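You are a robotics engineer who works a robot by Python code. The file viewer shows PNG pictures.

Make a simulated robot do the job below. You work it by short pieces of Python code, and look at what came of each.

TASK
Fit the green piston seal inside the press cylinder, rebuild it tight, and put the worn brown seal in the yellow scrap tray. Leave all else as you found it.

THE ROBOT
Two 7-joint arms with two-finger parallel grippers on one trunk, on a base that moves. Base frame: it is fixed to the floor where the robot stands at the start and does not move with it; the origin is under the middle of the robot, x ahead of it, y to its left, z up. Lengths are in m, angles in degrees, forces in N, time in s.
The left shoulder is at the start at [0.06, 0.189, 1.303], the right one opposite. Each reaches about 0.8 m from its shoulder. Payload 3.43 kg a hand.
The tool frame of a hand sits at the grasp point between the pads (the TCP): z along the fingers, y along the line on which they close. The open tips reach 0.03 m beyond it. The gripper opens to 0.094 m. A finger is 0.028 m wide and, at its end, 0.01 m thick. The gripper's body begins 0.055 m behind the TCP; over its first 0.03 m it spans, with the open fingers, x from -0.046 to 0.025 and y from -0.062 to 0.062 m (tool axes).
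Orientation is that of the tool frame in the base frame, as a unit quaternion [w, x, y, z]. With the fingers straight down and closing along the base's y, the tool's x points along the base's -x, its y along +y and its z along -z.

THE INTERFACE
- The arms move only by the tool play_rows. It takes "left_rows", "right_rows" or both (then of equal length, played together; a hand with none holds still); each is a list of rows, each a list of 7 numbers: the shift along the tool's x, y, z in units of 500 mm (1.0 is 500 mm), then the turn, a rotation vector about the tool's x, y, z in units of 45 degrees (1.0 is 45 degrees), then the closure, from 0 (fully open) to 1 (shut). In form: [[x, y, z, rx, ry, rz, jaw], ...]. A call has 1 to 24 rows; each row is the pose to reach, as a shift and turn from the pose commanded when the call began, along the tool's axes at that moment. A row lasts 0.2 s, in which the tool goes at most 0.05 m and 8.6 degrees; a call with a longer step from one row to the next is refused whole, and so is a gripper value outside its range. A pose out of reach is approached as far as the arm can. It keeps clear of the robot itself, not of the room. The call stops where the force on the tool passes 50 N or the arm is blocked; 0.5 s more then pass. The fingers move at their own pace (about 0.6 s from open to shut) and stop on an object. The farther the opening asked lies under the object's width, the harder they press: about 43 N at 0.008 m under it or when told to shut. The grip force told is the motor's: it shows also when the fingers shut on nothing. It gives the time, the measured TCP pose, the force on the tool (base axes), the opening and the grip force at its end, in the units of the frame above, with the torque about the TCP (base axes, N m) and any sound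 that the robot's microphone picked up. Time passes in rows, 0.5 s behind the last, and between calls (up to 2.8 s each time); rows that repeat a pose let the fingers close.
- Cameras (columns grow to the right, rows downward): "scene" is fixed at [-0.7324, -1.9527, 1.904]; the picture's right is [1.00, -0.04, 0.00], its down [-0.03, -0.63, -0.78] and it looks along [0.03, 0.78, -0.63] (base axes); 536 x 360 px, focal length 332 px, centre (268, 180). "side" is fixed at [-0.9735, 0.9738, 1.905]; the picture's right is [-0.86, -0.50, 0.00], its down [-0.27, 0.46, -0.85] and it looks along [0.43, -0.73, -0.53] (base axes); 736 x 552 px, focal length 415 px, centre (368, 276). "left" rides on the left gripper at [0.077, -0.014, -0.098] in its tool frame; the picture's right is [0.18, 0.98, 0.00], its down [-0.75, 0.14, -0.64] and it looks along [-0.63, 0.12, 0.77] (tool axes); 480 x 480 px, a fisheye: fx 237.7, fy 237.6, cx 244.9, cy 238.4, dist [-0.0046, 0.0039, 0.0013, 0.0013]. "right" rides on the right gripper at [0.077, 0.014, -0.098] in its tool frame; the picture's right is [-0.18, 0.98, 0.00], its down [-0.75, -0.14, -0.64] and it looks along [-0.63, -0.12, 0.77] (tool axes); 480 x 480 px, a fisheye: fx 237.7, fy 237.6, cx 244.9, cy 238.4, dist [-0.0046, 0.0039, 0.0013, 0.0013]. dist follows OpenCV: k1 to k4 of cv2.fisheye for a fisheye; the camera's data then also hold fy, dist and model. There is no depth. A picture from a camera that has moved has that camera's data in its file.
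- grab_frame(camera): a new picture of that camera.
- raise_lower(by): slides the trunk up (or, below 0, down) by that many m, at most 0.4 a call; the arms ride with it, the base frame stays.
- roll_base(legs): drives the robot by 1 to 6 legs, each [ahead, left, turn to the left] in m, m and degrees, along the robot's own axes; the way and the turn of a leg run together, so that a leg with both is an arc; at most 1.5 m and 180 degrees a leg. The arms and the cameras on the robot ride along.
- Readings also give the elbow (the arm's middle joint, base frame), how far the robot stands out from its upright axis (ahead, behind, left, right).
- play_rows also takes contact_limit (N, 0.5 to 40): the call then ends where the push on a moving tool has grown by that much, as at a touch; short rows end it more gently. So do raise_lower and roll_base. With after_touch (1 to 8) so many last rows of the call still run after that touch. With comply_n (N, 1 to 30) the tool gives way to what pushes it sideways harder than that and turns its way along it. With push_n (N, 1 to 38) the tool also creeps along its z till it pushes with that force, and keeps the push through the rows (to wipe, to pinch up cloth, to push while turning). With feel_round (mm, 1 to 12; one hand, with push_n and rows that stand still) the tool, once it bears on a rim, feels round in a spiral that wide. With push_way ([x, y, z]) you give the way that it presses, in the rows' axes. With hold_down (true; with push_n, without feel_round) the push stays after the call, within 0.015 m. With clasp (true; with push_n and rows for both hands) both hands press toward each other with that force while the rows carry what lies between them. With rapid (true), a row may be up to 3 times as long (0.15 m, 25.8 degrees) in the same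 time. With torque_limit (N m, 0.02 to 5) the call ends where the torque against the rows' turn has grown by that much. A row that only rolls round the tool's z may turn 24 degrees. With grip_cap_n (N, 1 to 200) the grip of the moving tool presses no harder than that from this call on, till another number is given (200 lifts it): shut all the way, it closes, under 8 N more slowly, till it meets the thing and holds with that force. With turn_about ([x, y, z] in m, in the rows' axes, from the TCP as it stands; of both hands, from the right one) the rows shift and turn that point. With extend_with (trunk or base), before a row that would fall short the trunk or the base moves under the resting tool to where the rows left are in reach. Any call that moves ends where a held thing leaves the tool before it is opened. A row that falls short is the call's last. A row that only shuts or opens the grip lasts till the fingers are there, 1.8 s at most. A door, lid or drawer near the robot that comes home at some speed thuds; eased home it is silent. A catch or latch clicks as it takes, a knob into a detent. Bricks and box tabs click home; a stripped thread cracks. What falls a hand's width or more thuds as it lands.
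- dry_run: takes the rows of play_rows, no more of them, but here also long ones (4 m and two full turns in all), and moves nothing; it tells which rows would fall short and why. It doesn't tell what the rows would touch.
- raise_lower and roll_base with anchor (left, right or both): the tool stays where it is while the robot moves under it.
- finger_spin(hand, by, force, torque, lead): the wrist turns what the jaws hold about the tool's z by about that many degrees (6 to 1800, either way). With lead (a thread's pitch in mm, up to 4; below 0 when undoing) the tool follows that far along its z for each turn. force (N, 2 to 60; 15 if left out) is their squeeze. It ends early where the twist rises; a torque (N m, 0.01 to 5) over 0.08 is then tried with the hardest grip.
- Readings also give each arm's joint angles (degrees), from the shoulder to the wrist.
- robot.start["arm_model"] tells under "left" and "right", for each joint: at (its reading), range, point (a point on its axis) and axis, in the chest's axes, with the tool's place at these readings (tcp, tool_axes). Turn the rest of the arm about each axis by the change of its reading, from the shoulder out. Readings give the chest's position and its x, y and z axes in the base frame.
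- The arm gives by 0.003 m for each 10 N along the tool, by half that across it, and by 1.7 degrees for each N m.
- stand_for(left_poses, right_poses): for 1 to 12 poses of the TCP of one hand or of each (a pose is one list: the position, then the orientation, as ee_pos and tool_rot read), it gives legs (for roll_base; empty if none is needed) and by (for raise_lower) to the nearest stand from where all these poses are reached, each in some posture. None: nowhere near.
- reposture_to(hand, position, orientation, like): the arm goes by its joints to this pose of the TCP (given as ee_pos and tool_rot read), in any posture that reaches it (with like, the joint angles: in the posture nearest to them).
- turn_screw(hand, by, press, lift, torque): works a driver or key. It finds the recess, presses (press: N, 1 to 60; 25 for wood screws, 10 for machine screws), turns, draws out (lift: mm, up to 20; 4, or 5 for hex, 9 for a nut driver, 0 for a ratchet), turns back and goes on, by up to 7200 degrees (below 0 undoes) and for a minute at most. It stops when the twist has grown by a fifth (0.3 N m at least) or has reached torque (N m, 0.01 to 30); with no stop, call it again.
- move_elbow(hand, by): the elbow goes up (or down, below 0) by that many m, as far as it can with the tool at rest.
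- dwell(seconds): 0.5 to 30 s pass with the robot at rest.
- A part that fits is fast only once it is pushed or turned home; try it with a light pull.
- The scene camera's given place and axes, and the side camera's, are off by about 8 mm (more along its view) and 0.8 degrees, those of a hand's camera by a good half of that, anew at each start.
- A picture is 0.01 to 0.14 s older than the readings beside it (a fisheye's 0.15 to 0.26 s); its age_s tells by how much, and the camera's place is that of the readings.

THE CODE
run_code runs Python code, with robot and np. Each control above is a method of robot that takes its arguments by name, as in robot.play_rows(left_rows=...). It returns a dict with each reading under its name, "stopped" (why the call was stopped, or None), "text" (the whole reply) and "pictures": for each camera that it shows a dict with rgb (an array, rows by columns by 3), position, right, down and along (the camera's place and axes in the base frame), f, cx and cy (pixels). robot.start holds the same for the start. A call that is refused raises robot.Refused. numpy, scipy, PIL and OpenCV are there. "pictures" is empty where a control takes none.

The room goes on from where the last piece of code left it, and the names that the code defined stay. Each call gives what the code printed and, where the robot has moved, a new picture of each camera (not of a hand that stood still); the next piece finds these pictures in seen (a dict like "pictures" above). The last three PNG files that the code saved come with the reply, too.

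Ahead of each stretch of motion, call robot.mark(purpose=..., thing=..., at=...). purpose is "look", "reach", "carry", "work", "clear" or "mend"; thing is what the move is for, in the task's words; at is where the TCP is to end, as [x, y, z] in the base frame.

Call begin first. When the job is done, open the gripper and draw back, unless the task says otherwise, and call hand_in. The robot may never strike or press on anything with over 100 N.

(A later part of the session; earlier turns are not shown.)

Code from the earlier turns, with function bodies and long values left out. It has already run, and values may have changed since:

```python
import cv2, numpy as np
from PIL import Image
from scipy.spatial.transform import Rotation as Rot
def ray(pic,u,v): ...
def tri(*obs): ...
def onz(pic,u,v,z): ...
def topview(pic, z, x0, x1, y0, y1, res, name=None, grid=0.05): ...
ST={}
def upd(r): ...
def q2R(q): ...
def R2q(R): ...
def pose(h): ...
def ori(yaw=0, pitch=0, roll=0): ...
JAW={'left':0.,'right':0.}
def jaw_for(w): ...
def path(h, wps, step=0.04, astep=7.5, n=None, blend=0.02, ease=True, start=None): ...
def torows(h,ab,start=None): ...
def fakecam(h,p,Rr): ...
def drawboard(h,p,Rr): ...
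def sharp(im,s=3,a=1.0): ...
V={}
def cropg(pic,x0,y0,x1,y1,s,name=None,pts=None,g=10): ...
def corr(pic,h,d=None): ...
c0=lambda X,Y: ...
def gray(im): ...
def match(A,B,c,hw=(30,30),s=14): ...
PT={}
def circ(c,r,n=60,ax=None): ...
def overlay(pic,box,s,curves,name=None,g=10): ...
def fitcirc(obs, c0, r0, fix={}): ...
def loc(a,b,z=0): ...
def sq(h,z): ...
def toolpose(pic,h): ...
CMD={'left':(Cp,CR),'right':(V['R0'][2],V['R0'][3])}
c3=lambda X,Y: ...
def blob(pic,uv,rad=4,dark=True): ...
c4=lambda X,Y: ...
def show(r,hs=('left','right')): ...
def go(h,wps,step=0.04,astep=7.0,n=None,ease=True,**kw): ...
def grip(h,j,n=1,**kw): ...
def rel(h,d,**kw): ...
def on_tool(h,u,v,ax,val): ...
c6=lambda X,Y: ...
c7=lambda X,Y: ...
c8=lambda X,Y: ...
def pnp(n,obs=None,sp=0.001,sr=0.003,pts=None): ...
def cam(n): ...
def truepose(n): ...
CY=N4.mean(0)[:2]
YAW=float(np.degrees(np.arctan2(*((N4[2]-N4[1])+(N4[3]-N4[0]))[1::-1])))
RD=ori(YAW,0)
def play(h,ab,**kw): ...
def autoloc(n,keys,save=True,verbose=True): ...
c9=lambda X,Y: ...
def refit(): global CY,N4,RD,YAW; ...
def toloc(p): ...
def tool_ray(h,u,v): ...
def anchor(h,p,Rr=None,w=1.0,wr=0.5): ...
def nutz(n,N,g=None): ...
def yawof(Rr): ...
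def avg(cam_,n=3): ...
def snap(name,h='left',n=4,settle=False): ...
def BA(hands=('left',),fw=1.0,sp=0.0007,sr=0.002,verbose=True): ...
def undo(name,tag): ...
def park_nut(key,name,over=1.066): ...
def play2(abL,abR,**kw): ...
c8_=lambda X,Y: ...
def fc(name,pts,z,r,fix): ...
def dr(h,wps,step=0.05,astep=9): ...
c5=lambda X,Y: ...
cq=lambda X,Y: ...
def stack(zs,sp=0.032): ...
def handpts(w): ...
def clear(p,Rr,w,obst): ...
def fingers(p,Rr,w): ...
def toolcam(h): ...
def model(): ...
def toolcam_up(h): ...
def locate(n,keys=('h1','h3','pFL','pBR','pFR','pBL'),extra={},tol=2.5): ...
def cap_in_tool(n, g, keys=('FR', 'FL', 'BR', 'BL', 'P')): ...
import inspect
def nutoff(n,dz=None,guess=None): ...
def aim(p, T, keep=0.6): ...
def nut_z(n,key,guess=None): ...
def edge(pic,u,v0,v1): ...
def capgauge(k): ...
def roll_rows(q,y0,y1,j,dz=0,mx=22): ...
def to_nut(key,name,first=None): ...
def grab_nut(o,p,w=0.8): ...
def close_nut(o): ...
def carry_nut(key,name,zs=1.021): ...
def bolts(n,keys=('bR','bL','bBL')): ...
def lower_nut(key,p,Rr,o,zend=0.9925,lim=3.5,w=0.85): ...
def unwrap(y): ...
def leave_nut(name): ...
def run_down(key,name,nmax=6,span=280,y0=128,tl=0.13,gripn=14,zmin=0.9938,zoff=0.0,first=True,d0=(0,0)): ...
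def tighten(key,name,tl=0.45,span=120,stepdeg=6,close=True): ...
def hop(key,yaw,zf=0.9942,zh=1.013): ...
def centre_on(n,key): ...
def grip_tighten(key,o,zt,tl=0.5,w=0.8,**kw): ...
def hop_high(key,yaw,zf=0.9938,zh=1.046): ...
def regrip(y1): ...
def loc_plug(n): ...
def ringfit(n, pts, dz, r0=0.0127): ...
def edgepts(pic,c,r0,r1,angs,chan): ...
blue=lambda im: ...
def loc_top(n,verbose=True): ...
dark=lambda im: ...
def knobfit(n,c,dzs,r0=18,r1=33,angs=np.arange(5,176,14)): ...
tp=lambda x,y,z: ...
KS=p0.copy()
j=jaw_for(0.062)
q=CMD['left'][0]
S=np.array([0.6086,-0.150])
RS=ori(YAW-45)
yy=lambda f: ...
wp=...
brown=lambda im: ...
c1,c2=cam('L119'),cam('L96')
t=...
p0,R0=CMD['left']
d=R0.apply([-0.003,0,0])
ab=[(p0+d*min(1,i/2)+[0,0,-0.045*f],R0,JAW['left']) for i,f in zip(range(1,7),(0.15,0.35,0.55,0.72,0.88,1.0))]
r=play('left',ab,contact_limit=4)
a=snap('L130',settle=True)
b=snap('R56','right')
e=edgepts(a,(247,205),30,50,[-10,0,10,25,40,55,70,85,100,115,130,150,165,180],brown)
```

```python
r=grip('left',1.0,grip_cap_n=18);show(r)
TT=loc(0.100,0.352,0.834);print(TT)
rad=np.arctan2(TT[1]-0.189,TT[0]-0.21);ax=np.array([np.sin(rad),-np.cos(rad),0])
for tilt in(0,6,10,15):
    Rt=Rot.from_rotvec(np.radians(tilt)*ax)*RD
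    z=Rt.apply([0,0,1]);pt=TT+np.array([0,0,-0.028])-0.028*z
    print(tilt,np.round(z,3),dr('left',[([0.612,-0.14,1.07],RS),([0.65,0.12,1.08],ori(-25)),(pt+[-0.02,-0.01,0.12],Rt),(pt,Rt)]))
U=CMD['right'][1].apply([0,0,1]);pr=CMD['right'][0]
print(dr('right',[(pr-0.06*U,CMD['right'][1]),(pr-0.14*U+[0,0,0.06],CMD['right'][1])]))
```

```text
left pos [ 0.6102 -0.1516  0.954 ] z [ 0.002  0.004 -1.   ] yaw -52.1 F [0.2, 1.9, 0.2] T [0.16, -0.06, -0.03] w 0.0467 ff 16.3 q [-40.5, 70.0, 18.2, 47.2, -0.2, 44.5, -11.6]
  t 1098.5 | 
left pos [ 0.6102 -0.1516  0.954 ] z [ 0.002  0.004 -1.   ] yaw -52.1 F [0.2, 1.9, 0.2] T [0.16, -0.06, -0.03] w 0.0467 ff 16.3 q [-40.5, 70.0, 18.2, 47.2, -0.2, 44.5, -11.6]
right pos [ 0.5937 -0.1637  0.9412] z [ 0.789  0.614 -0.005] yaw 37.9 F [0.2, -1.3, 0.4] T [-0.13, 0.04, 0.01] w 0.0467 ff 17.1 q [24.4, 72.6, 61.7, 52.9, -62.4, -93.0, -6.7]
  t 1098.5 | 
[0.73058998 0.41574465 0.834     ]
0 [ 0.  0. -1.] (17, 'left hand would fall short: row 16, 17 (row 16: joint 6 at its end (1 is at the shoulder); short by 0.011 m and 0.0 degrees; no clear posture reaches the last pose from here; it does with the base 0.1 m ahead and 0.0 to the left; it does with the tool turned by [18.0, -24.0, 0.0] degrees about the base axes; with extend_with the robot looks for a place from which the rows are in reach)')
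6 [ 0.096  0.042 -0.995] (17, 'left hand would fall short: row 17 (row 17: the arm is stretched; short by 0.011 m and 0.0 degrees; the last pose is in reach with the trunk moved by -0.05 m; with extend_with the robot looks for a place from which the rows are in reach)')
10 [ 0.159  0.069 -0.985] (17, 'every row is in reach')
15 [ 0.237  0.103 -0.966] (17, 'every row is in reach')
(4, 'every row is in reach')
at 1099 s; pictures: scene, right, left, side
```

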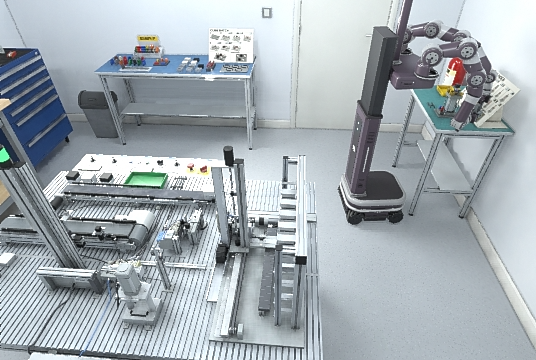

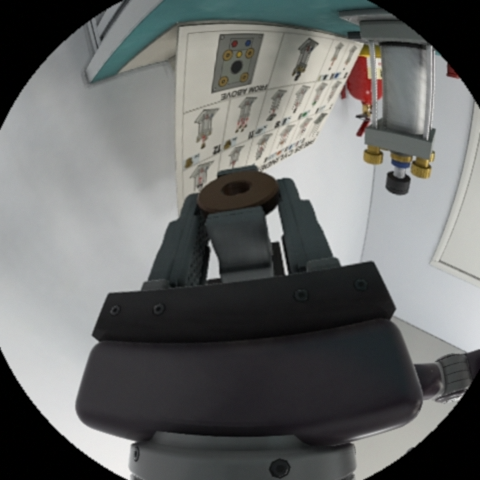

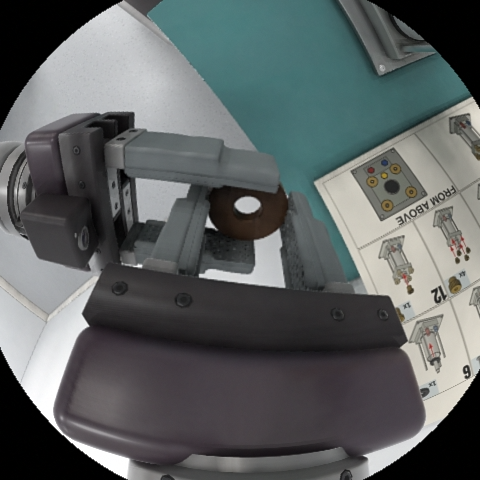

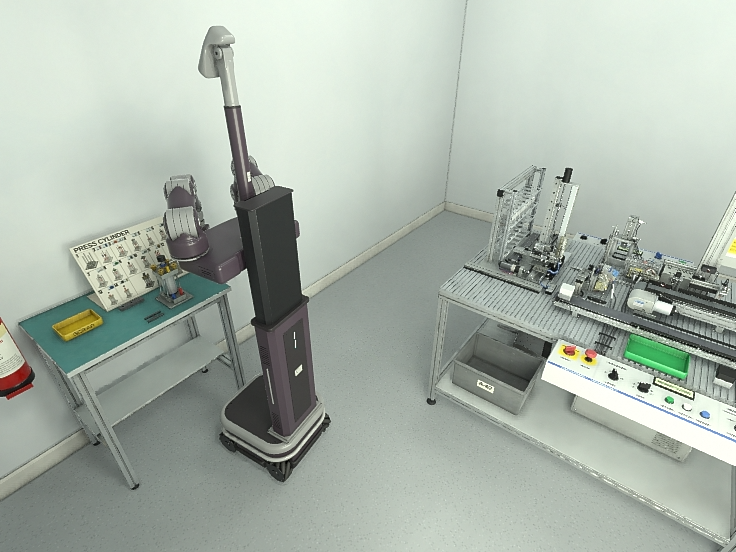

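```python
Rt=ori(YAW+10,12);z=Rt.apply([0,0,1]);SEAT=loc(0.103,0.354,0.8095);pt=SEAT-0.0275*z
wl=[([0.6105,-0.150,1.0],RS),([0.612,-0.125,1.068],ori(-48)),([0.63,0.06,1.085],ori(-28,3)),([0.665,0.27,1.04],ori(-8,8)),(pt+[-0.012,-0.015,0.11],Rt),(pt+[-0.003,0,0.04],Rt)]
print(dr('left',wl+[(pt+[0,0,-0.008],Rt)]))
abL=path('left',wl,step=0.04,astep=7.5,start=CMD['left'])
pr,Rr_=CMD['right']
robot.mark(purpose='clear',thing='worn brown seal',at=list(pr-0.14*U+[0,0,0.06]))
r=play('right',[(pr,Rr_,jaw_for(0.075))]);show(r)
if 0.044<ST['left_gripper_width']<0.05 and ST['left_finger_force']>10:
    robot.mark(purpose='carry',thing='worn brown seal',at=list(pt))
    abR=path('right',[(pr-0.06*U,Rr_,jaw_for(0.08)),(pr-0.14*U+[0,0,0.06],Rr_,0.0)],step=0.025,start=CMD['right'])
    print(len(abL),len(abR))
    r=play2(abL,abR)
    a=snap('L131',settle=True)
    cropg(a,100,40,400,300,3,'a.png')
```

```text
(17, 'every row is in reach')
left pos [ 0.609  -0.1539  0.9537] z [ 0.  0. -1.] yaw -52.1 F [-0.5, 0.5, -0.1] T [0.02, 0.02, 0.02] w 0.0467 ff 15.9 q [-40.5, 70.0, 18.2, 47.2, 0.1, 44.4, -11.8]
right pos [ 0.5937 -0.1636  0.9412] z [ 0.788  0.615 -0.005] yaw 38.0 F [0.8, -0.7, 0.9] T [0.01, -0.03, -0.06] w 0.0749 ff 0.1 q [24.4, 72.6, 61.7, 52.9, -62.3, -93.0, -6.6]
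  t 1099.1 | 
21 8
left pos [0.7227 0.4195 0.8772] z [ 0.205  0.016 -0.979] yaw 3.1 F [0.1, 0.0, 0.0] T [0.03, 0.01, -0.01] w 0.0467 ff 16.2 q [25.7, 87.1, 14.1, 34.2, 7.9, 33.7, -28.9]
right pos [ 0.4837 -0.2489  1.001 ] z [ 0.787  0.616 -0.003] yaw 38.0 F [0.2, -0.5, -0.4] T [0.01, -0.03, 0.05] w 0.0929 ff 0.0 q [59.3, 55.5, 69.7, 67.2, -96.9, -88.3, -12.6]
  t 1103.9 |
at 1104 s; pictures: scene, right, left, side, a.png
```

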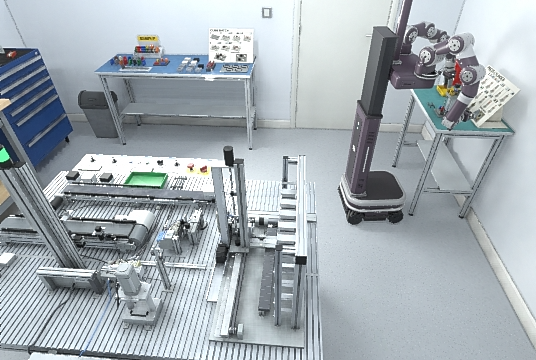

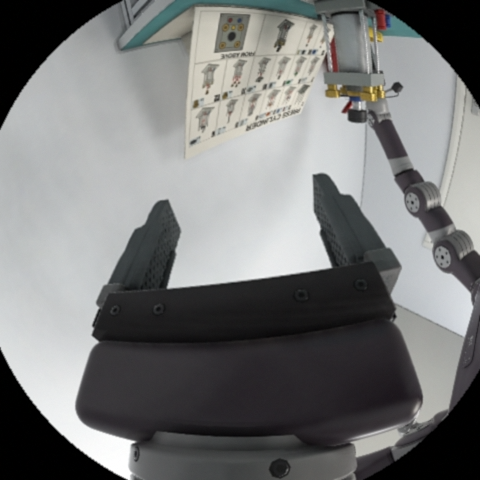

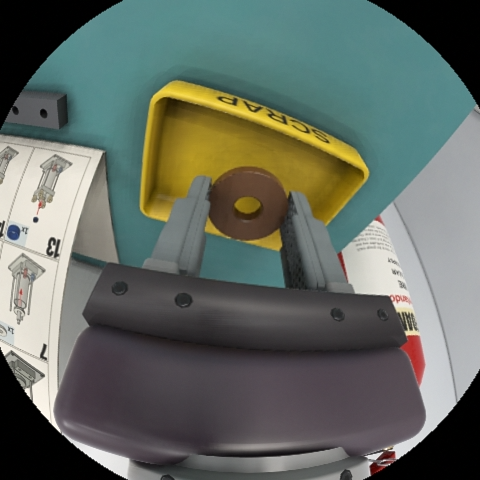

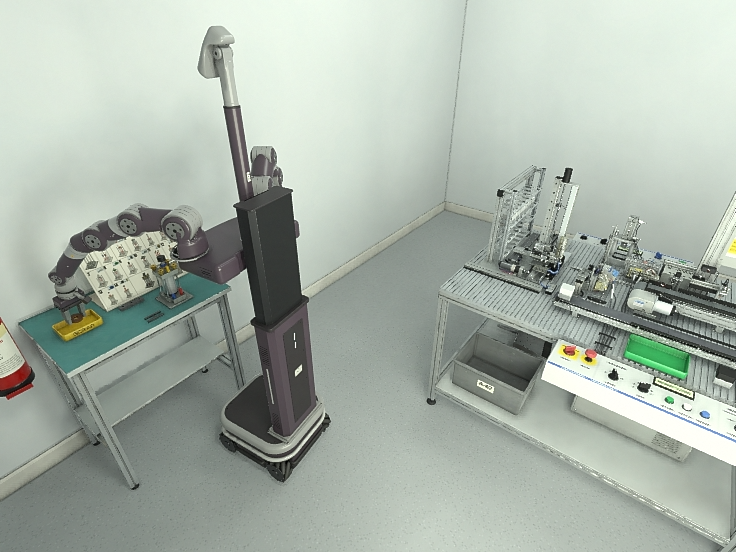

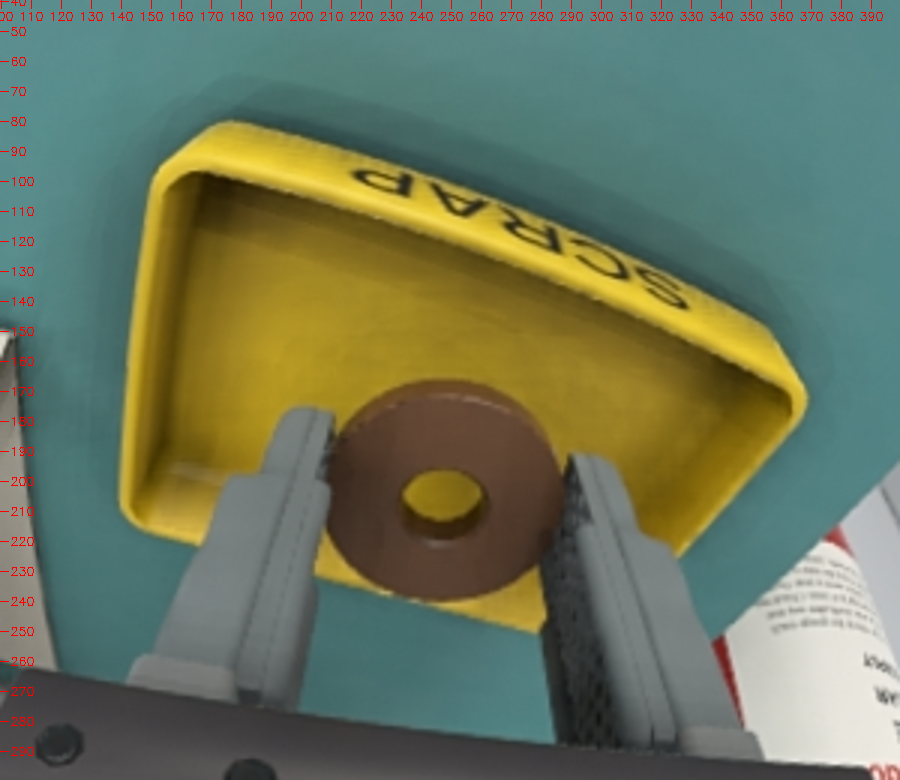

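```python
c=cam('L131')
cs=[onz(c,u,v,0.826) for u,v in[(155,99),(365,173),(143,213)]]
for X in cs: print(np.round(X,4),np.round(toloc(X)[:2],4))
print('seal now',np.round(toloc(pose('left')[0]+pose('left')[1].apply([0,0,0.0275]))[:2],4))
lo=toloc(cs[0]);hi=toloc(cs[2])
if lo[0]<0.068 and hi[0]>0.14:
    p0,R0=CMD['left']
    zs=[0.031,0.021,0.013,0.008,0.005,0.002,-0.001,-0.004,-0.007]
    ab=[(pt+[0,0,dz],R0,1.0) for dz in zs]
    r=play('left',ab,contact_limit=2.5);show(r,('left',))
    a=snap('L132',settle=True);print(ST['left_wrist_force'])
    cropg(a,100,40,400,300,3,'a.png')
```

```text
[0.6806 0.3532 0.826 ] [0.0582 0.2837]
[0.6963 0.4958 0.826 ] [0.056  0.4272]
[0.7804 0.3411 0.826 ] [0.1587 0.2841]
seal now [0.0974 0.3558]
left pos [0.7262 0.4201 0.8377] z [ 0.211  0.011 -0.978] yaw 2.9 F [-0.3, -0.5, -0.3] T [0.02, 0.0, 0.05] w 0.0467 ff 15.7 q [25.7, 102.4, 4.7, 23.6, 7.4, 38.2, -28.1]
  t 1107.0 | stopped in row 8 (left hand): the force on the tool changed by as much as was asked; the commanded pose now lies on the row's line, as far along as the tool got
[0.3, 0.4, -0.3]
at 1108 s; pictures: scene, left, side, a.png
```

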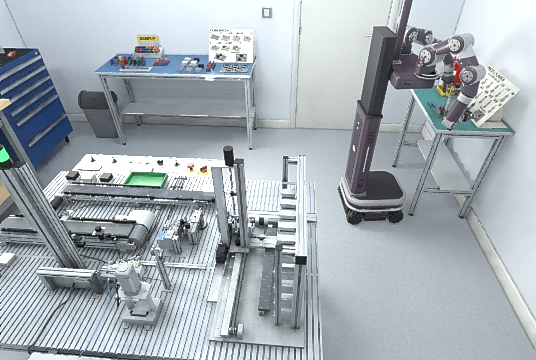

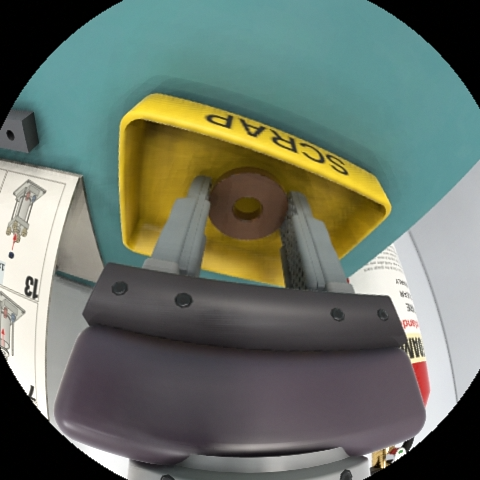

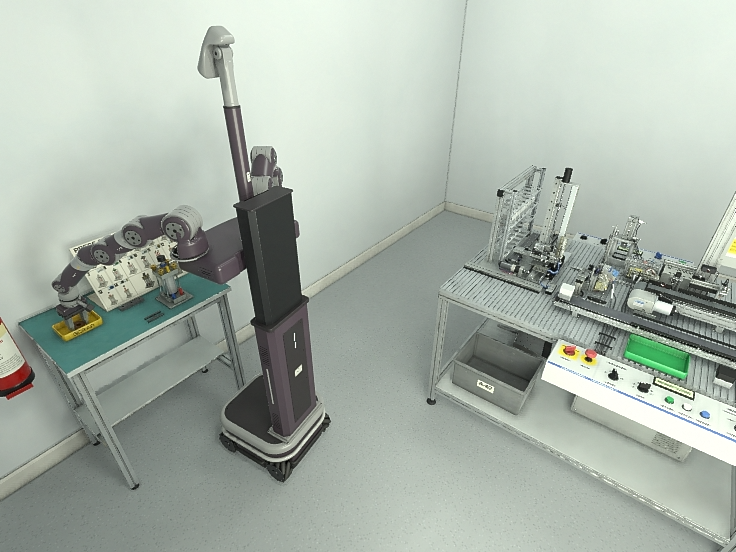

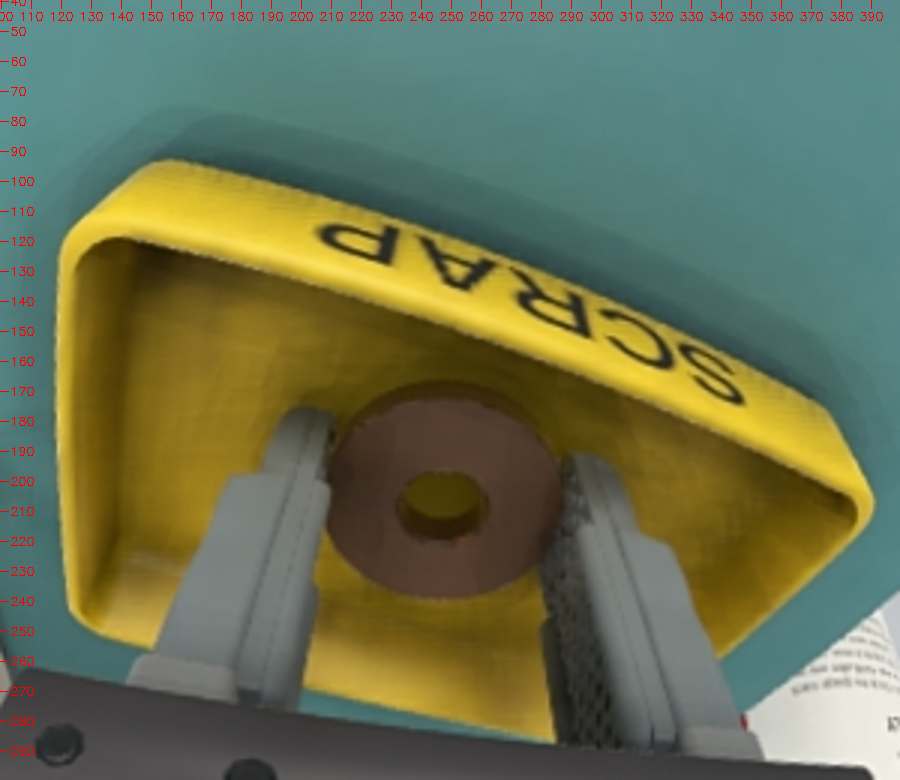

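```python
p0,R0=CMD['left'];j=jaw_for(0.060);END=np.array([0.53,0.28,1.07])
robot.mark(purpose='clear',thing='worn brown seal',at=list(END))
r=play('left',[(p0+[0,0,0.0005],R0,j)]);show(r,('left',))
wl=[(p0+[-0.004,0,0.04],R0,j),(p0+[-0.03,-0.015,0.12],R0,0.0),([0.60,0.33,1.04],ori(0,16),0.0),(END,ori(0,18),0.0)]
print(dr('left',wl))
r=go('left',wl,step=0.038)
a=snap('L133',settle=True,n=6);b=snap('R57','right',n=6)
Image.fromarray(a['rgb']).crop((40,20,440,300)).resize((1400,980),Image.LANCZOS).save('a.png')
Image.fromarray(b['rgb']).crop((300,0,420,140)).rotate(180).resize((840,980),Image.LANCZOS).save('b.png')
```

```text
left pos [0.7239 0.4193 0.8392] z [ 0.211  0.013 -0.977] yaw 2.9 F [-0.3, -0.4, 0.7] T [0.0, -0.01, 0.01] w 0.0599 ff 0.1 q [25.7, 101.4, 5.5, 24.2, 7.4, 37.7, -28.2]
  t 1108.9 | 
(8, 'every row is in reach')
left pos [0.5264 0.2811 1.0698] z [ 0.31   0.009 -0.951] yaw 0.3 F [0.1, 0.2, 0.4] T [-0.03, -0.02, 0.02] w 0.0941 ff 0.1 q [19.7, -9.6, 72.6, 93.8, 44.3, 8.2, -62.6]
  t 1111.7 |
at 1112 s; pictures: scene, left, side, a.png, b.png
```

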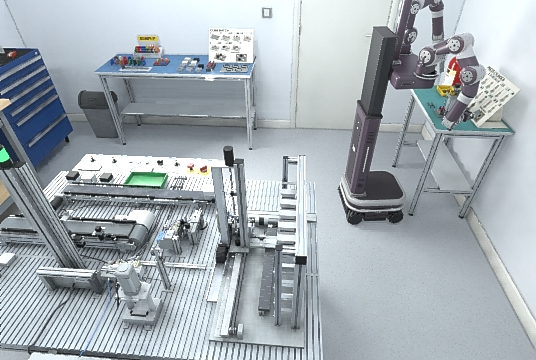

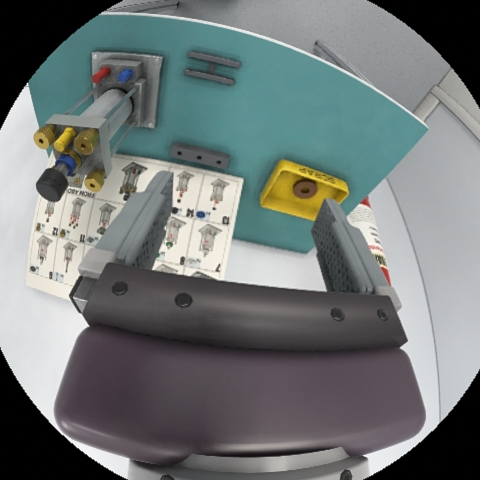

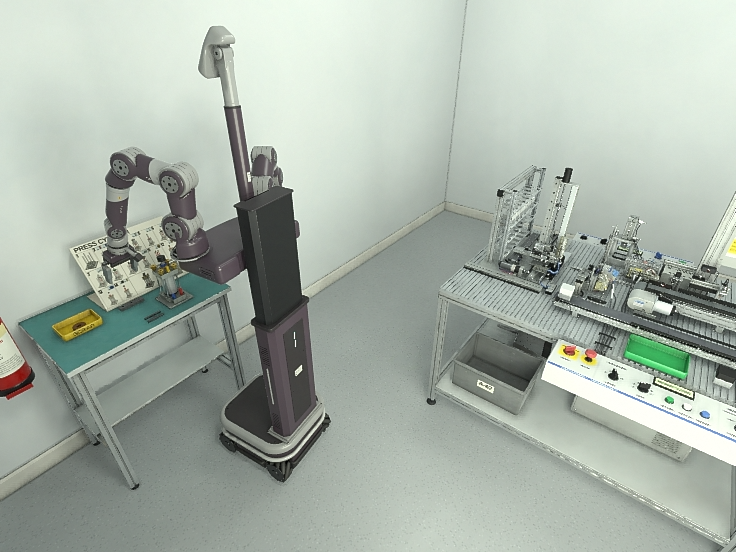

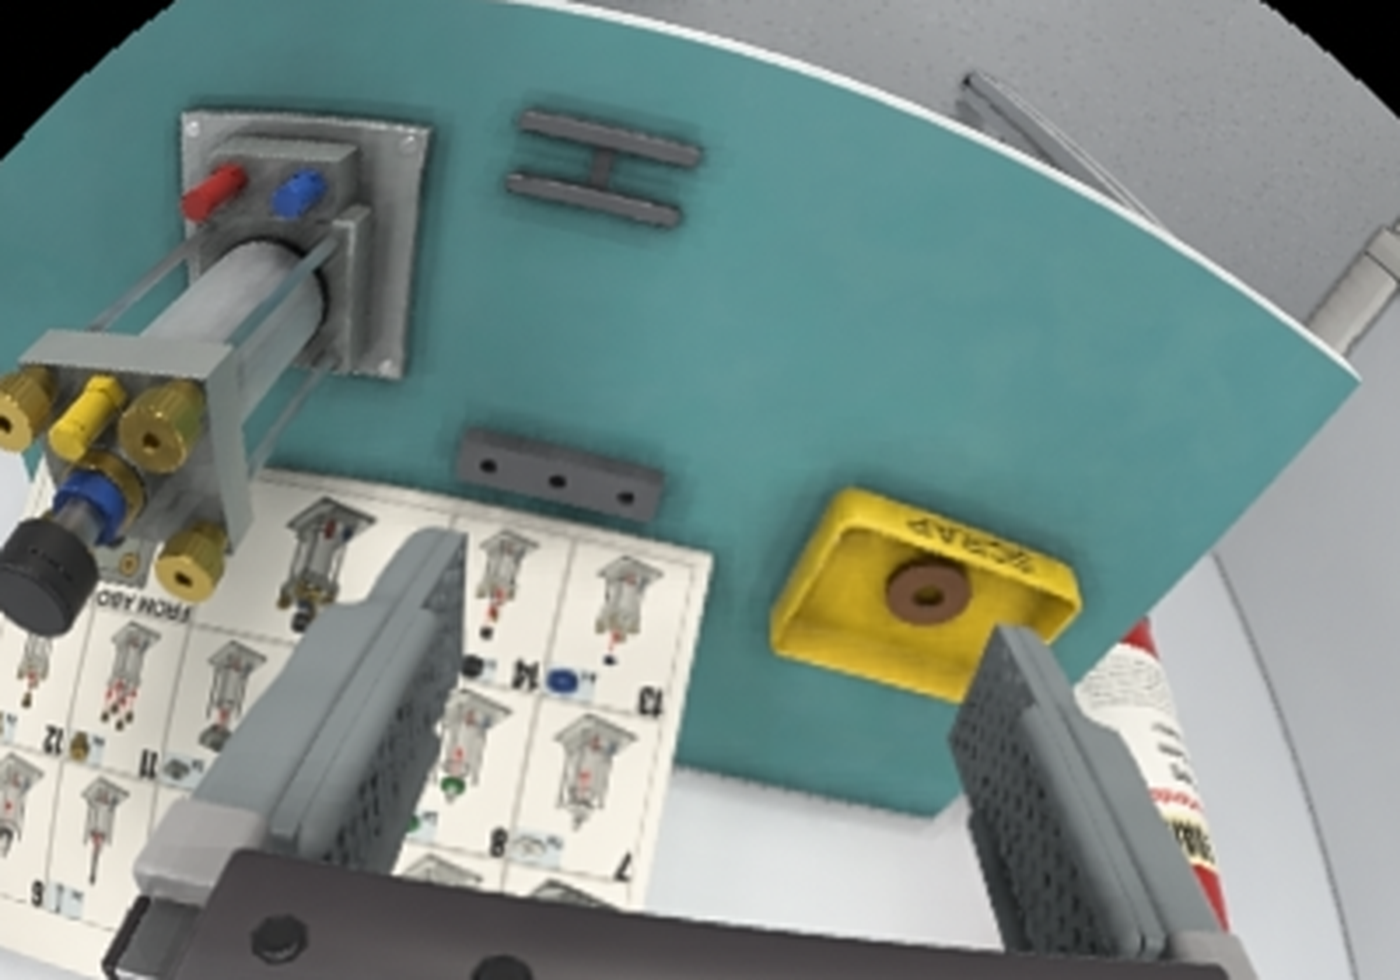

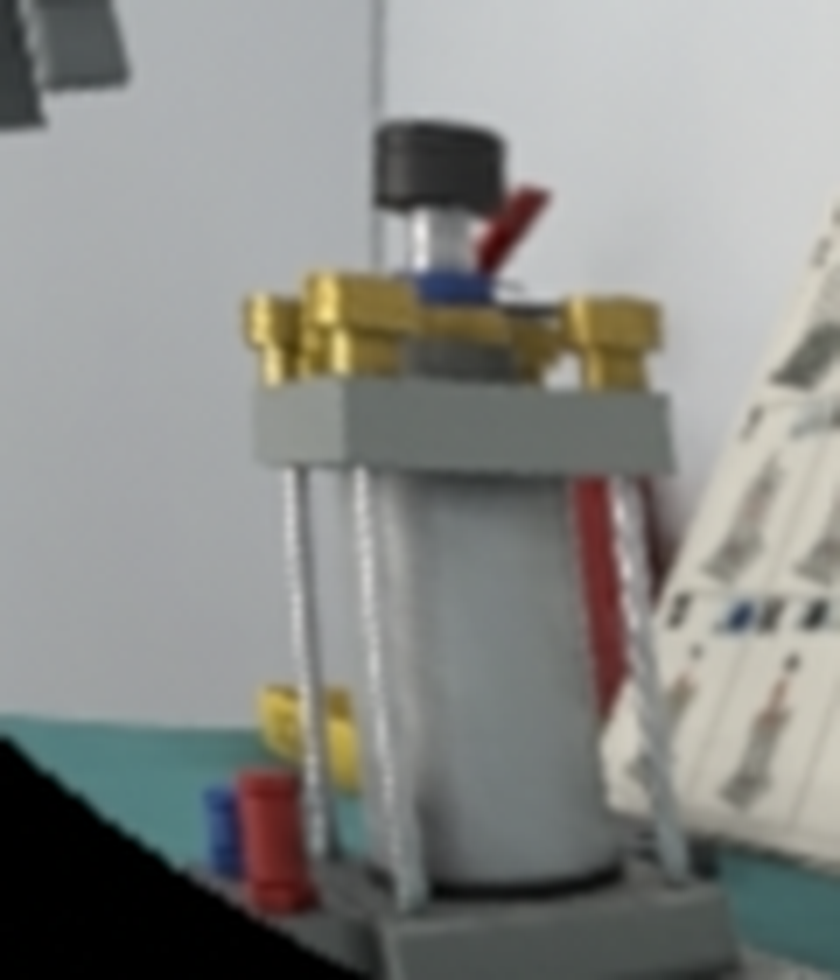

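```python
s0=robot.start['pictures']['side']['rgb'];s1=robot.grab_frame(camera='side')['pictures']['side']['rgb']
f=lambda x:np.array(Image.fromarray(x).crop((15,215,235,375)).resize((880,640),Image.LANCZOS))
Image.fromarray(np.vstack([f(s0),f(s1)])).save('a.png')
# earlier measured places of the parts, drawn over the last left picture
p,Rr=locate('L133',keys=('h1','h2','h3'),extra=bolts('L133',('bR','bL','bBL')))
c=cam('L133');c['rgb']=V['L133'][1]['rgb']
cur=[circ(PT[k],0.012,50) for k in('nFR','nFL','nBL')]+[circ(PT['yel'],0.0069,30),circ(loc(0,0,1.013),0.016,60),circ(loc(0,0,0.977),0.0127,50)]
overlay(c,(25,105,125,205),9,cur,'b.png');
print(ST['left_gripper_width'],ST['right_gripper_width'])
```

```text
L133 true [0.5272 0.2799 1.07  ] loc [-84.9 191.8] minus CMD mm [-2.8 -0.1  0. ] rot [0.23 0.11 0.19] res 0.7 ['bR', 'bBL', 'h1', 'h2', 'h3']
0.0941 0.0929
at 1112 s; pictures: a.png, b.png
```

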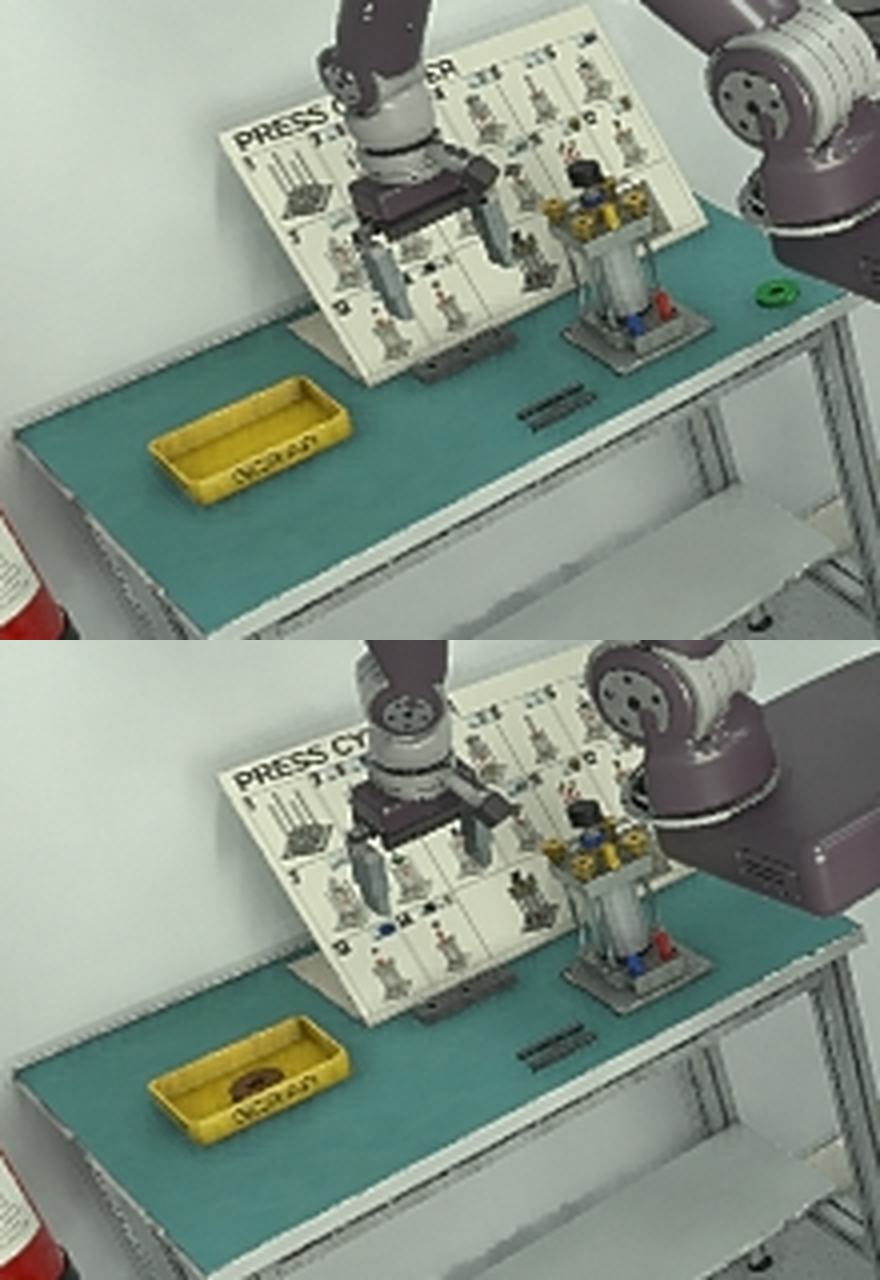

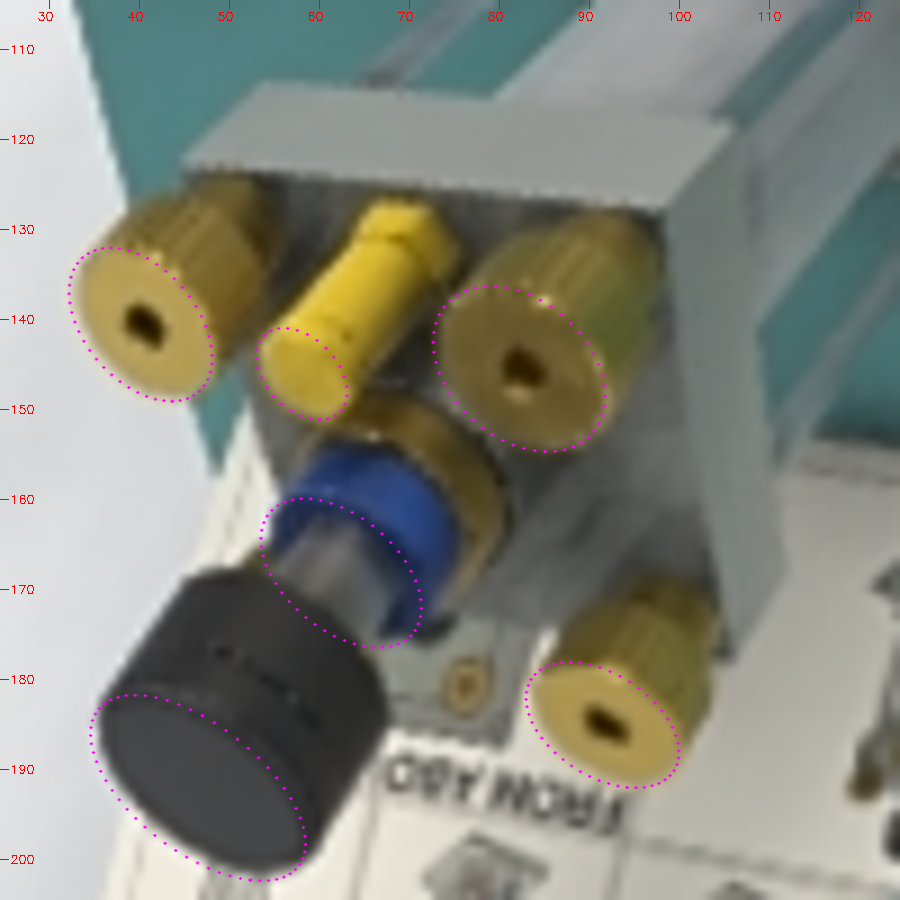

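Request:
hand_in()

```text
Handed in.
```

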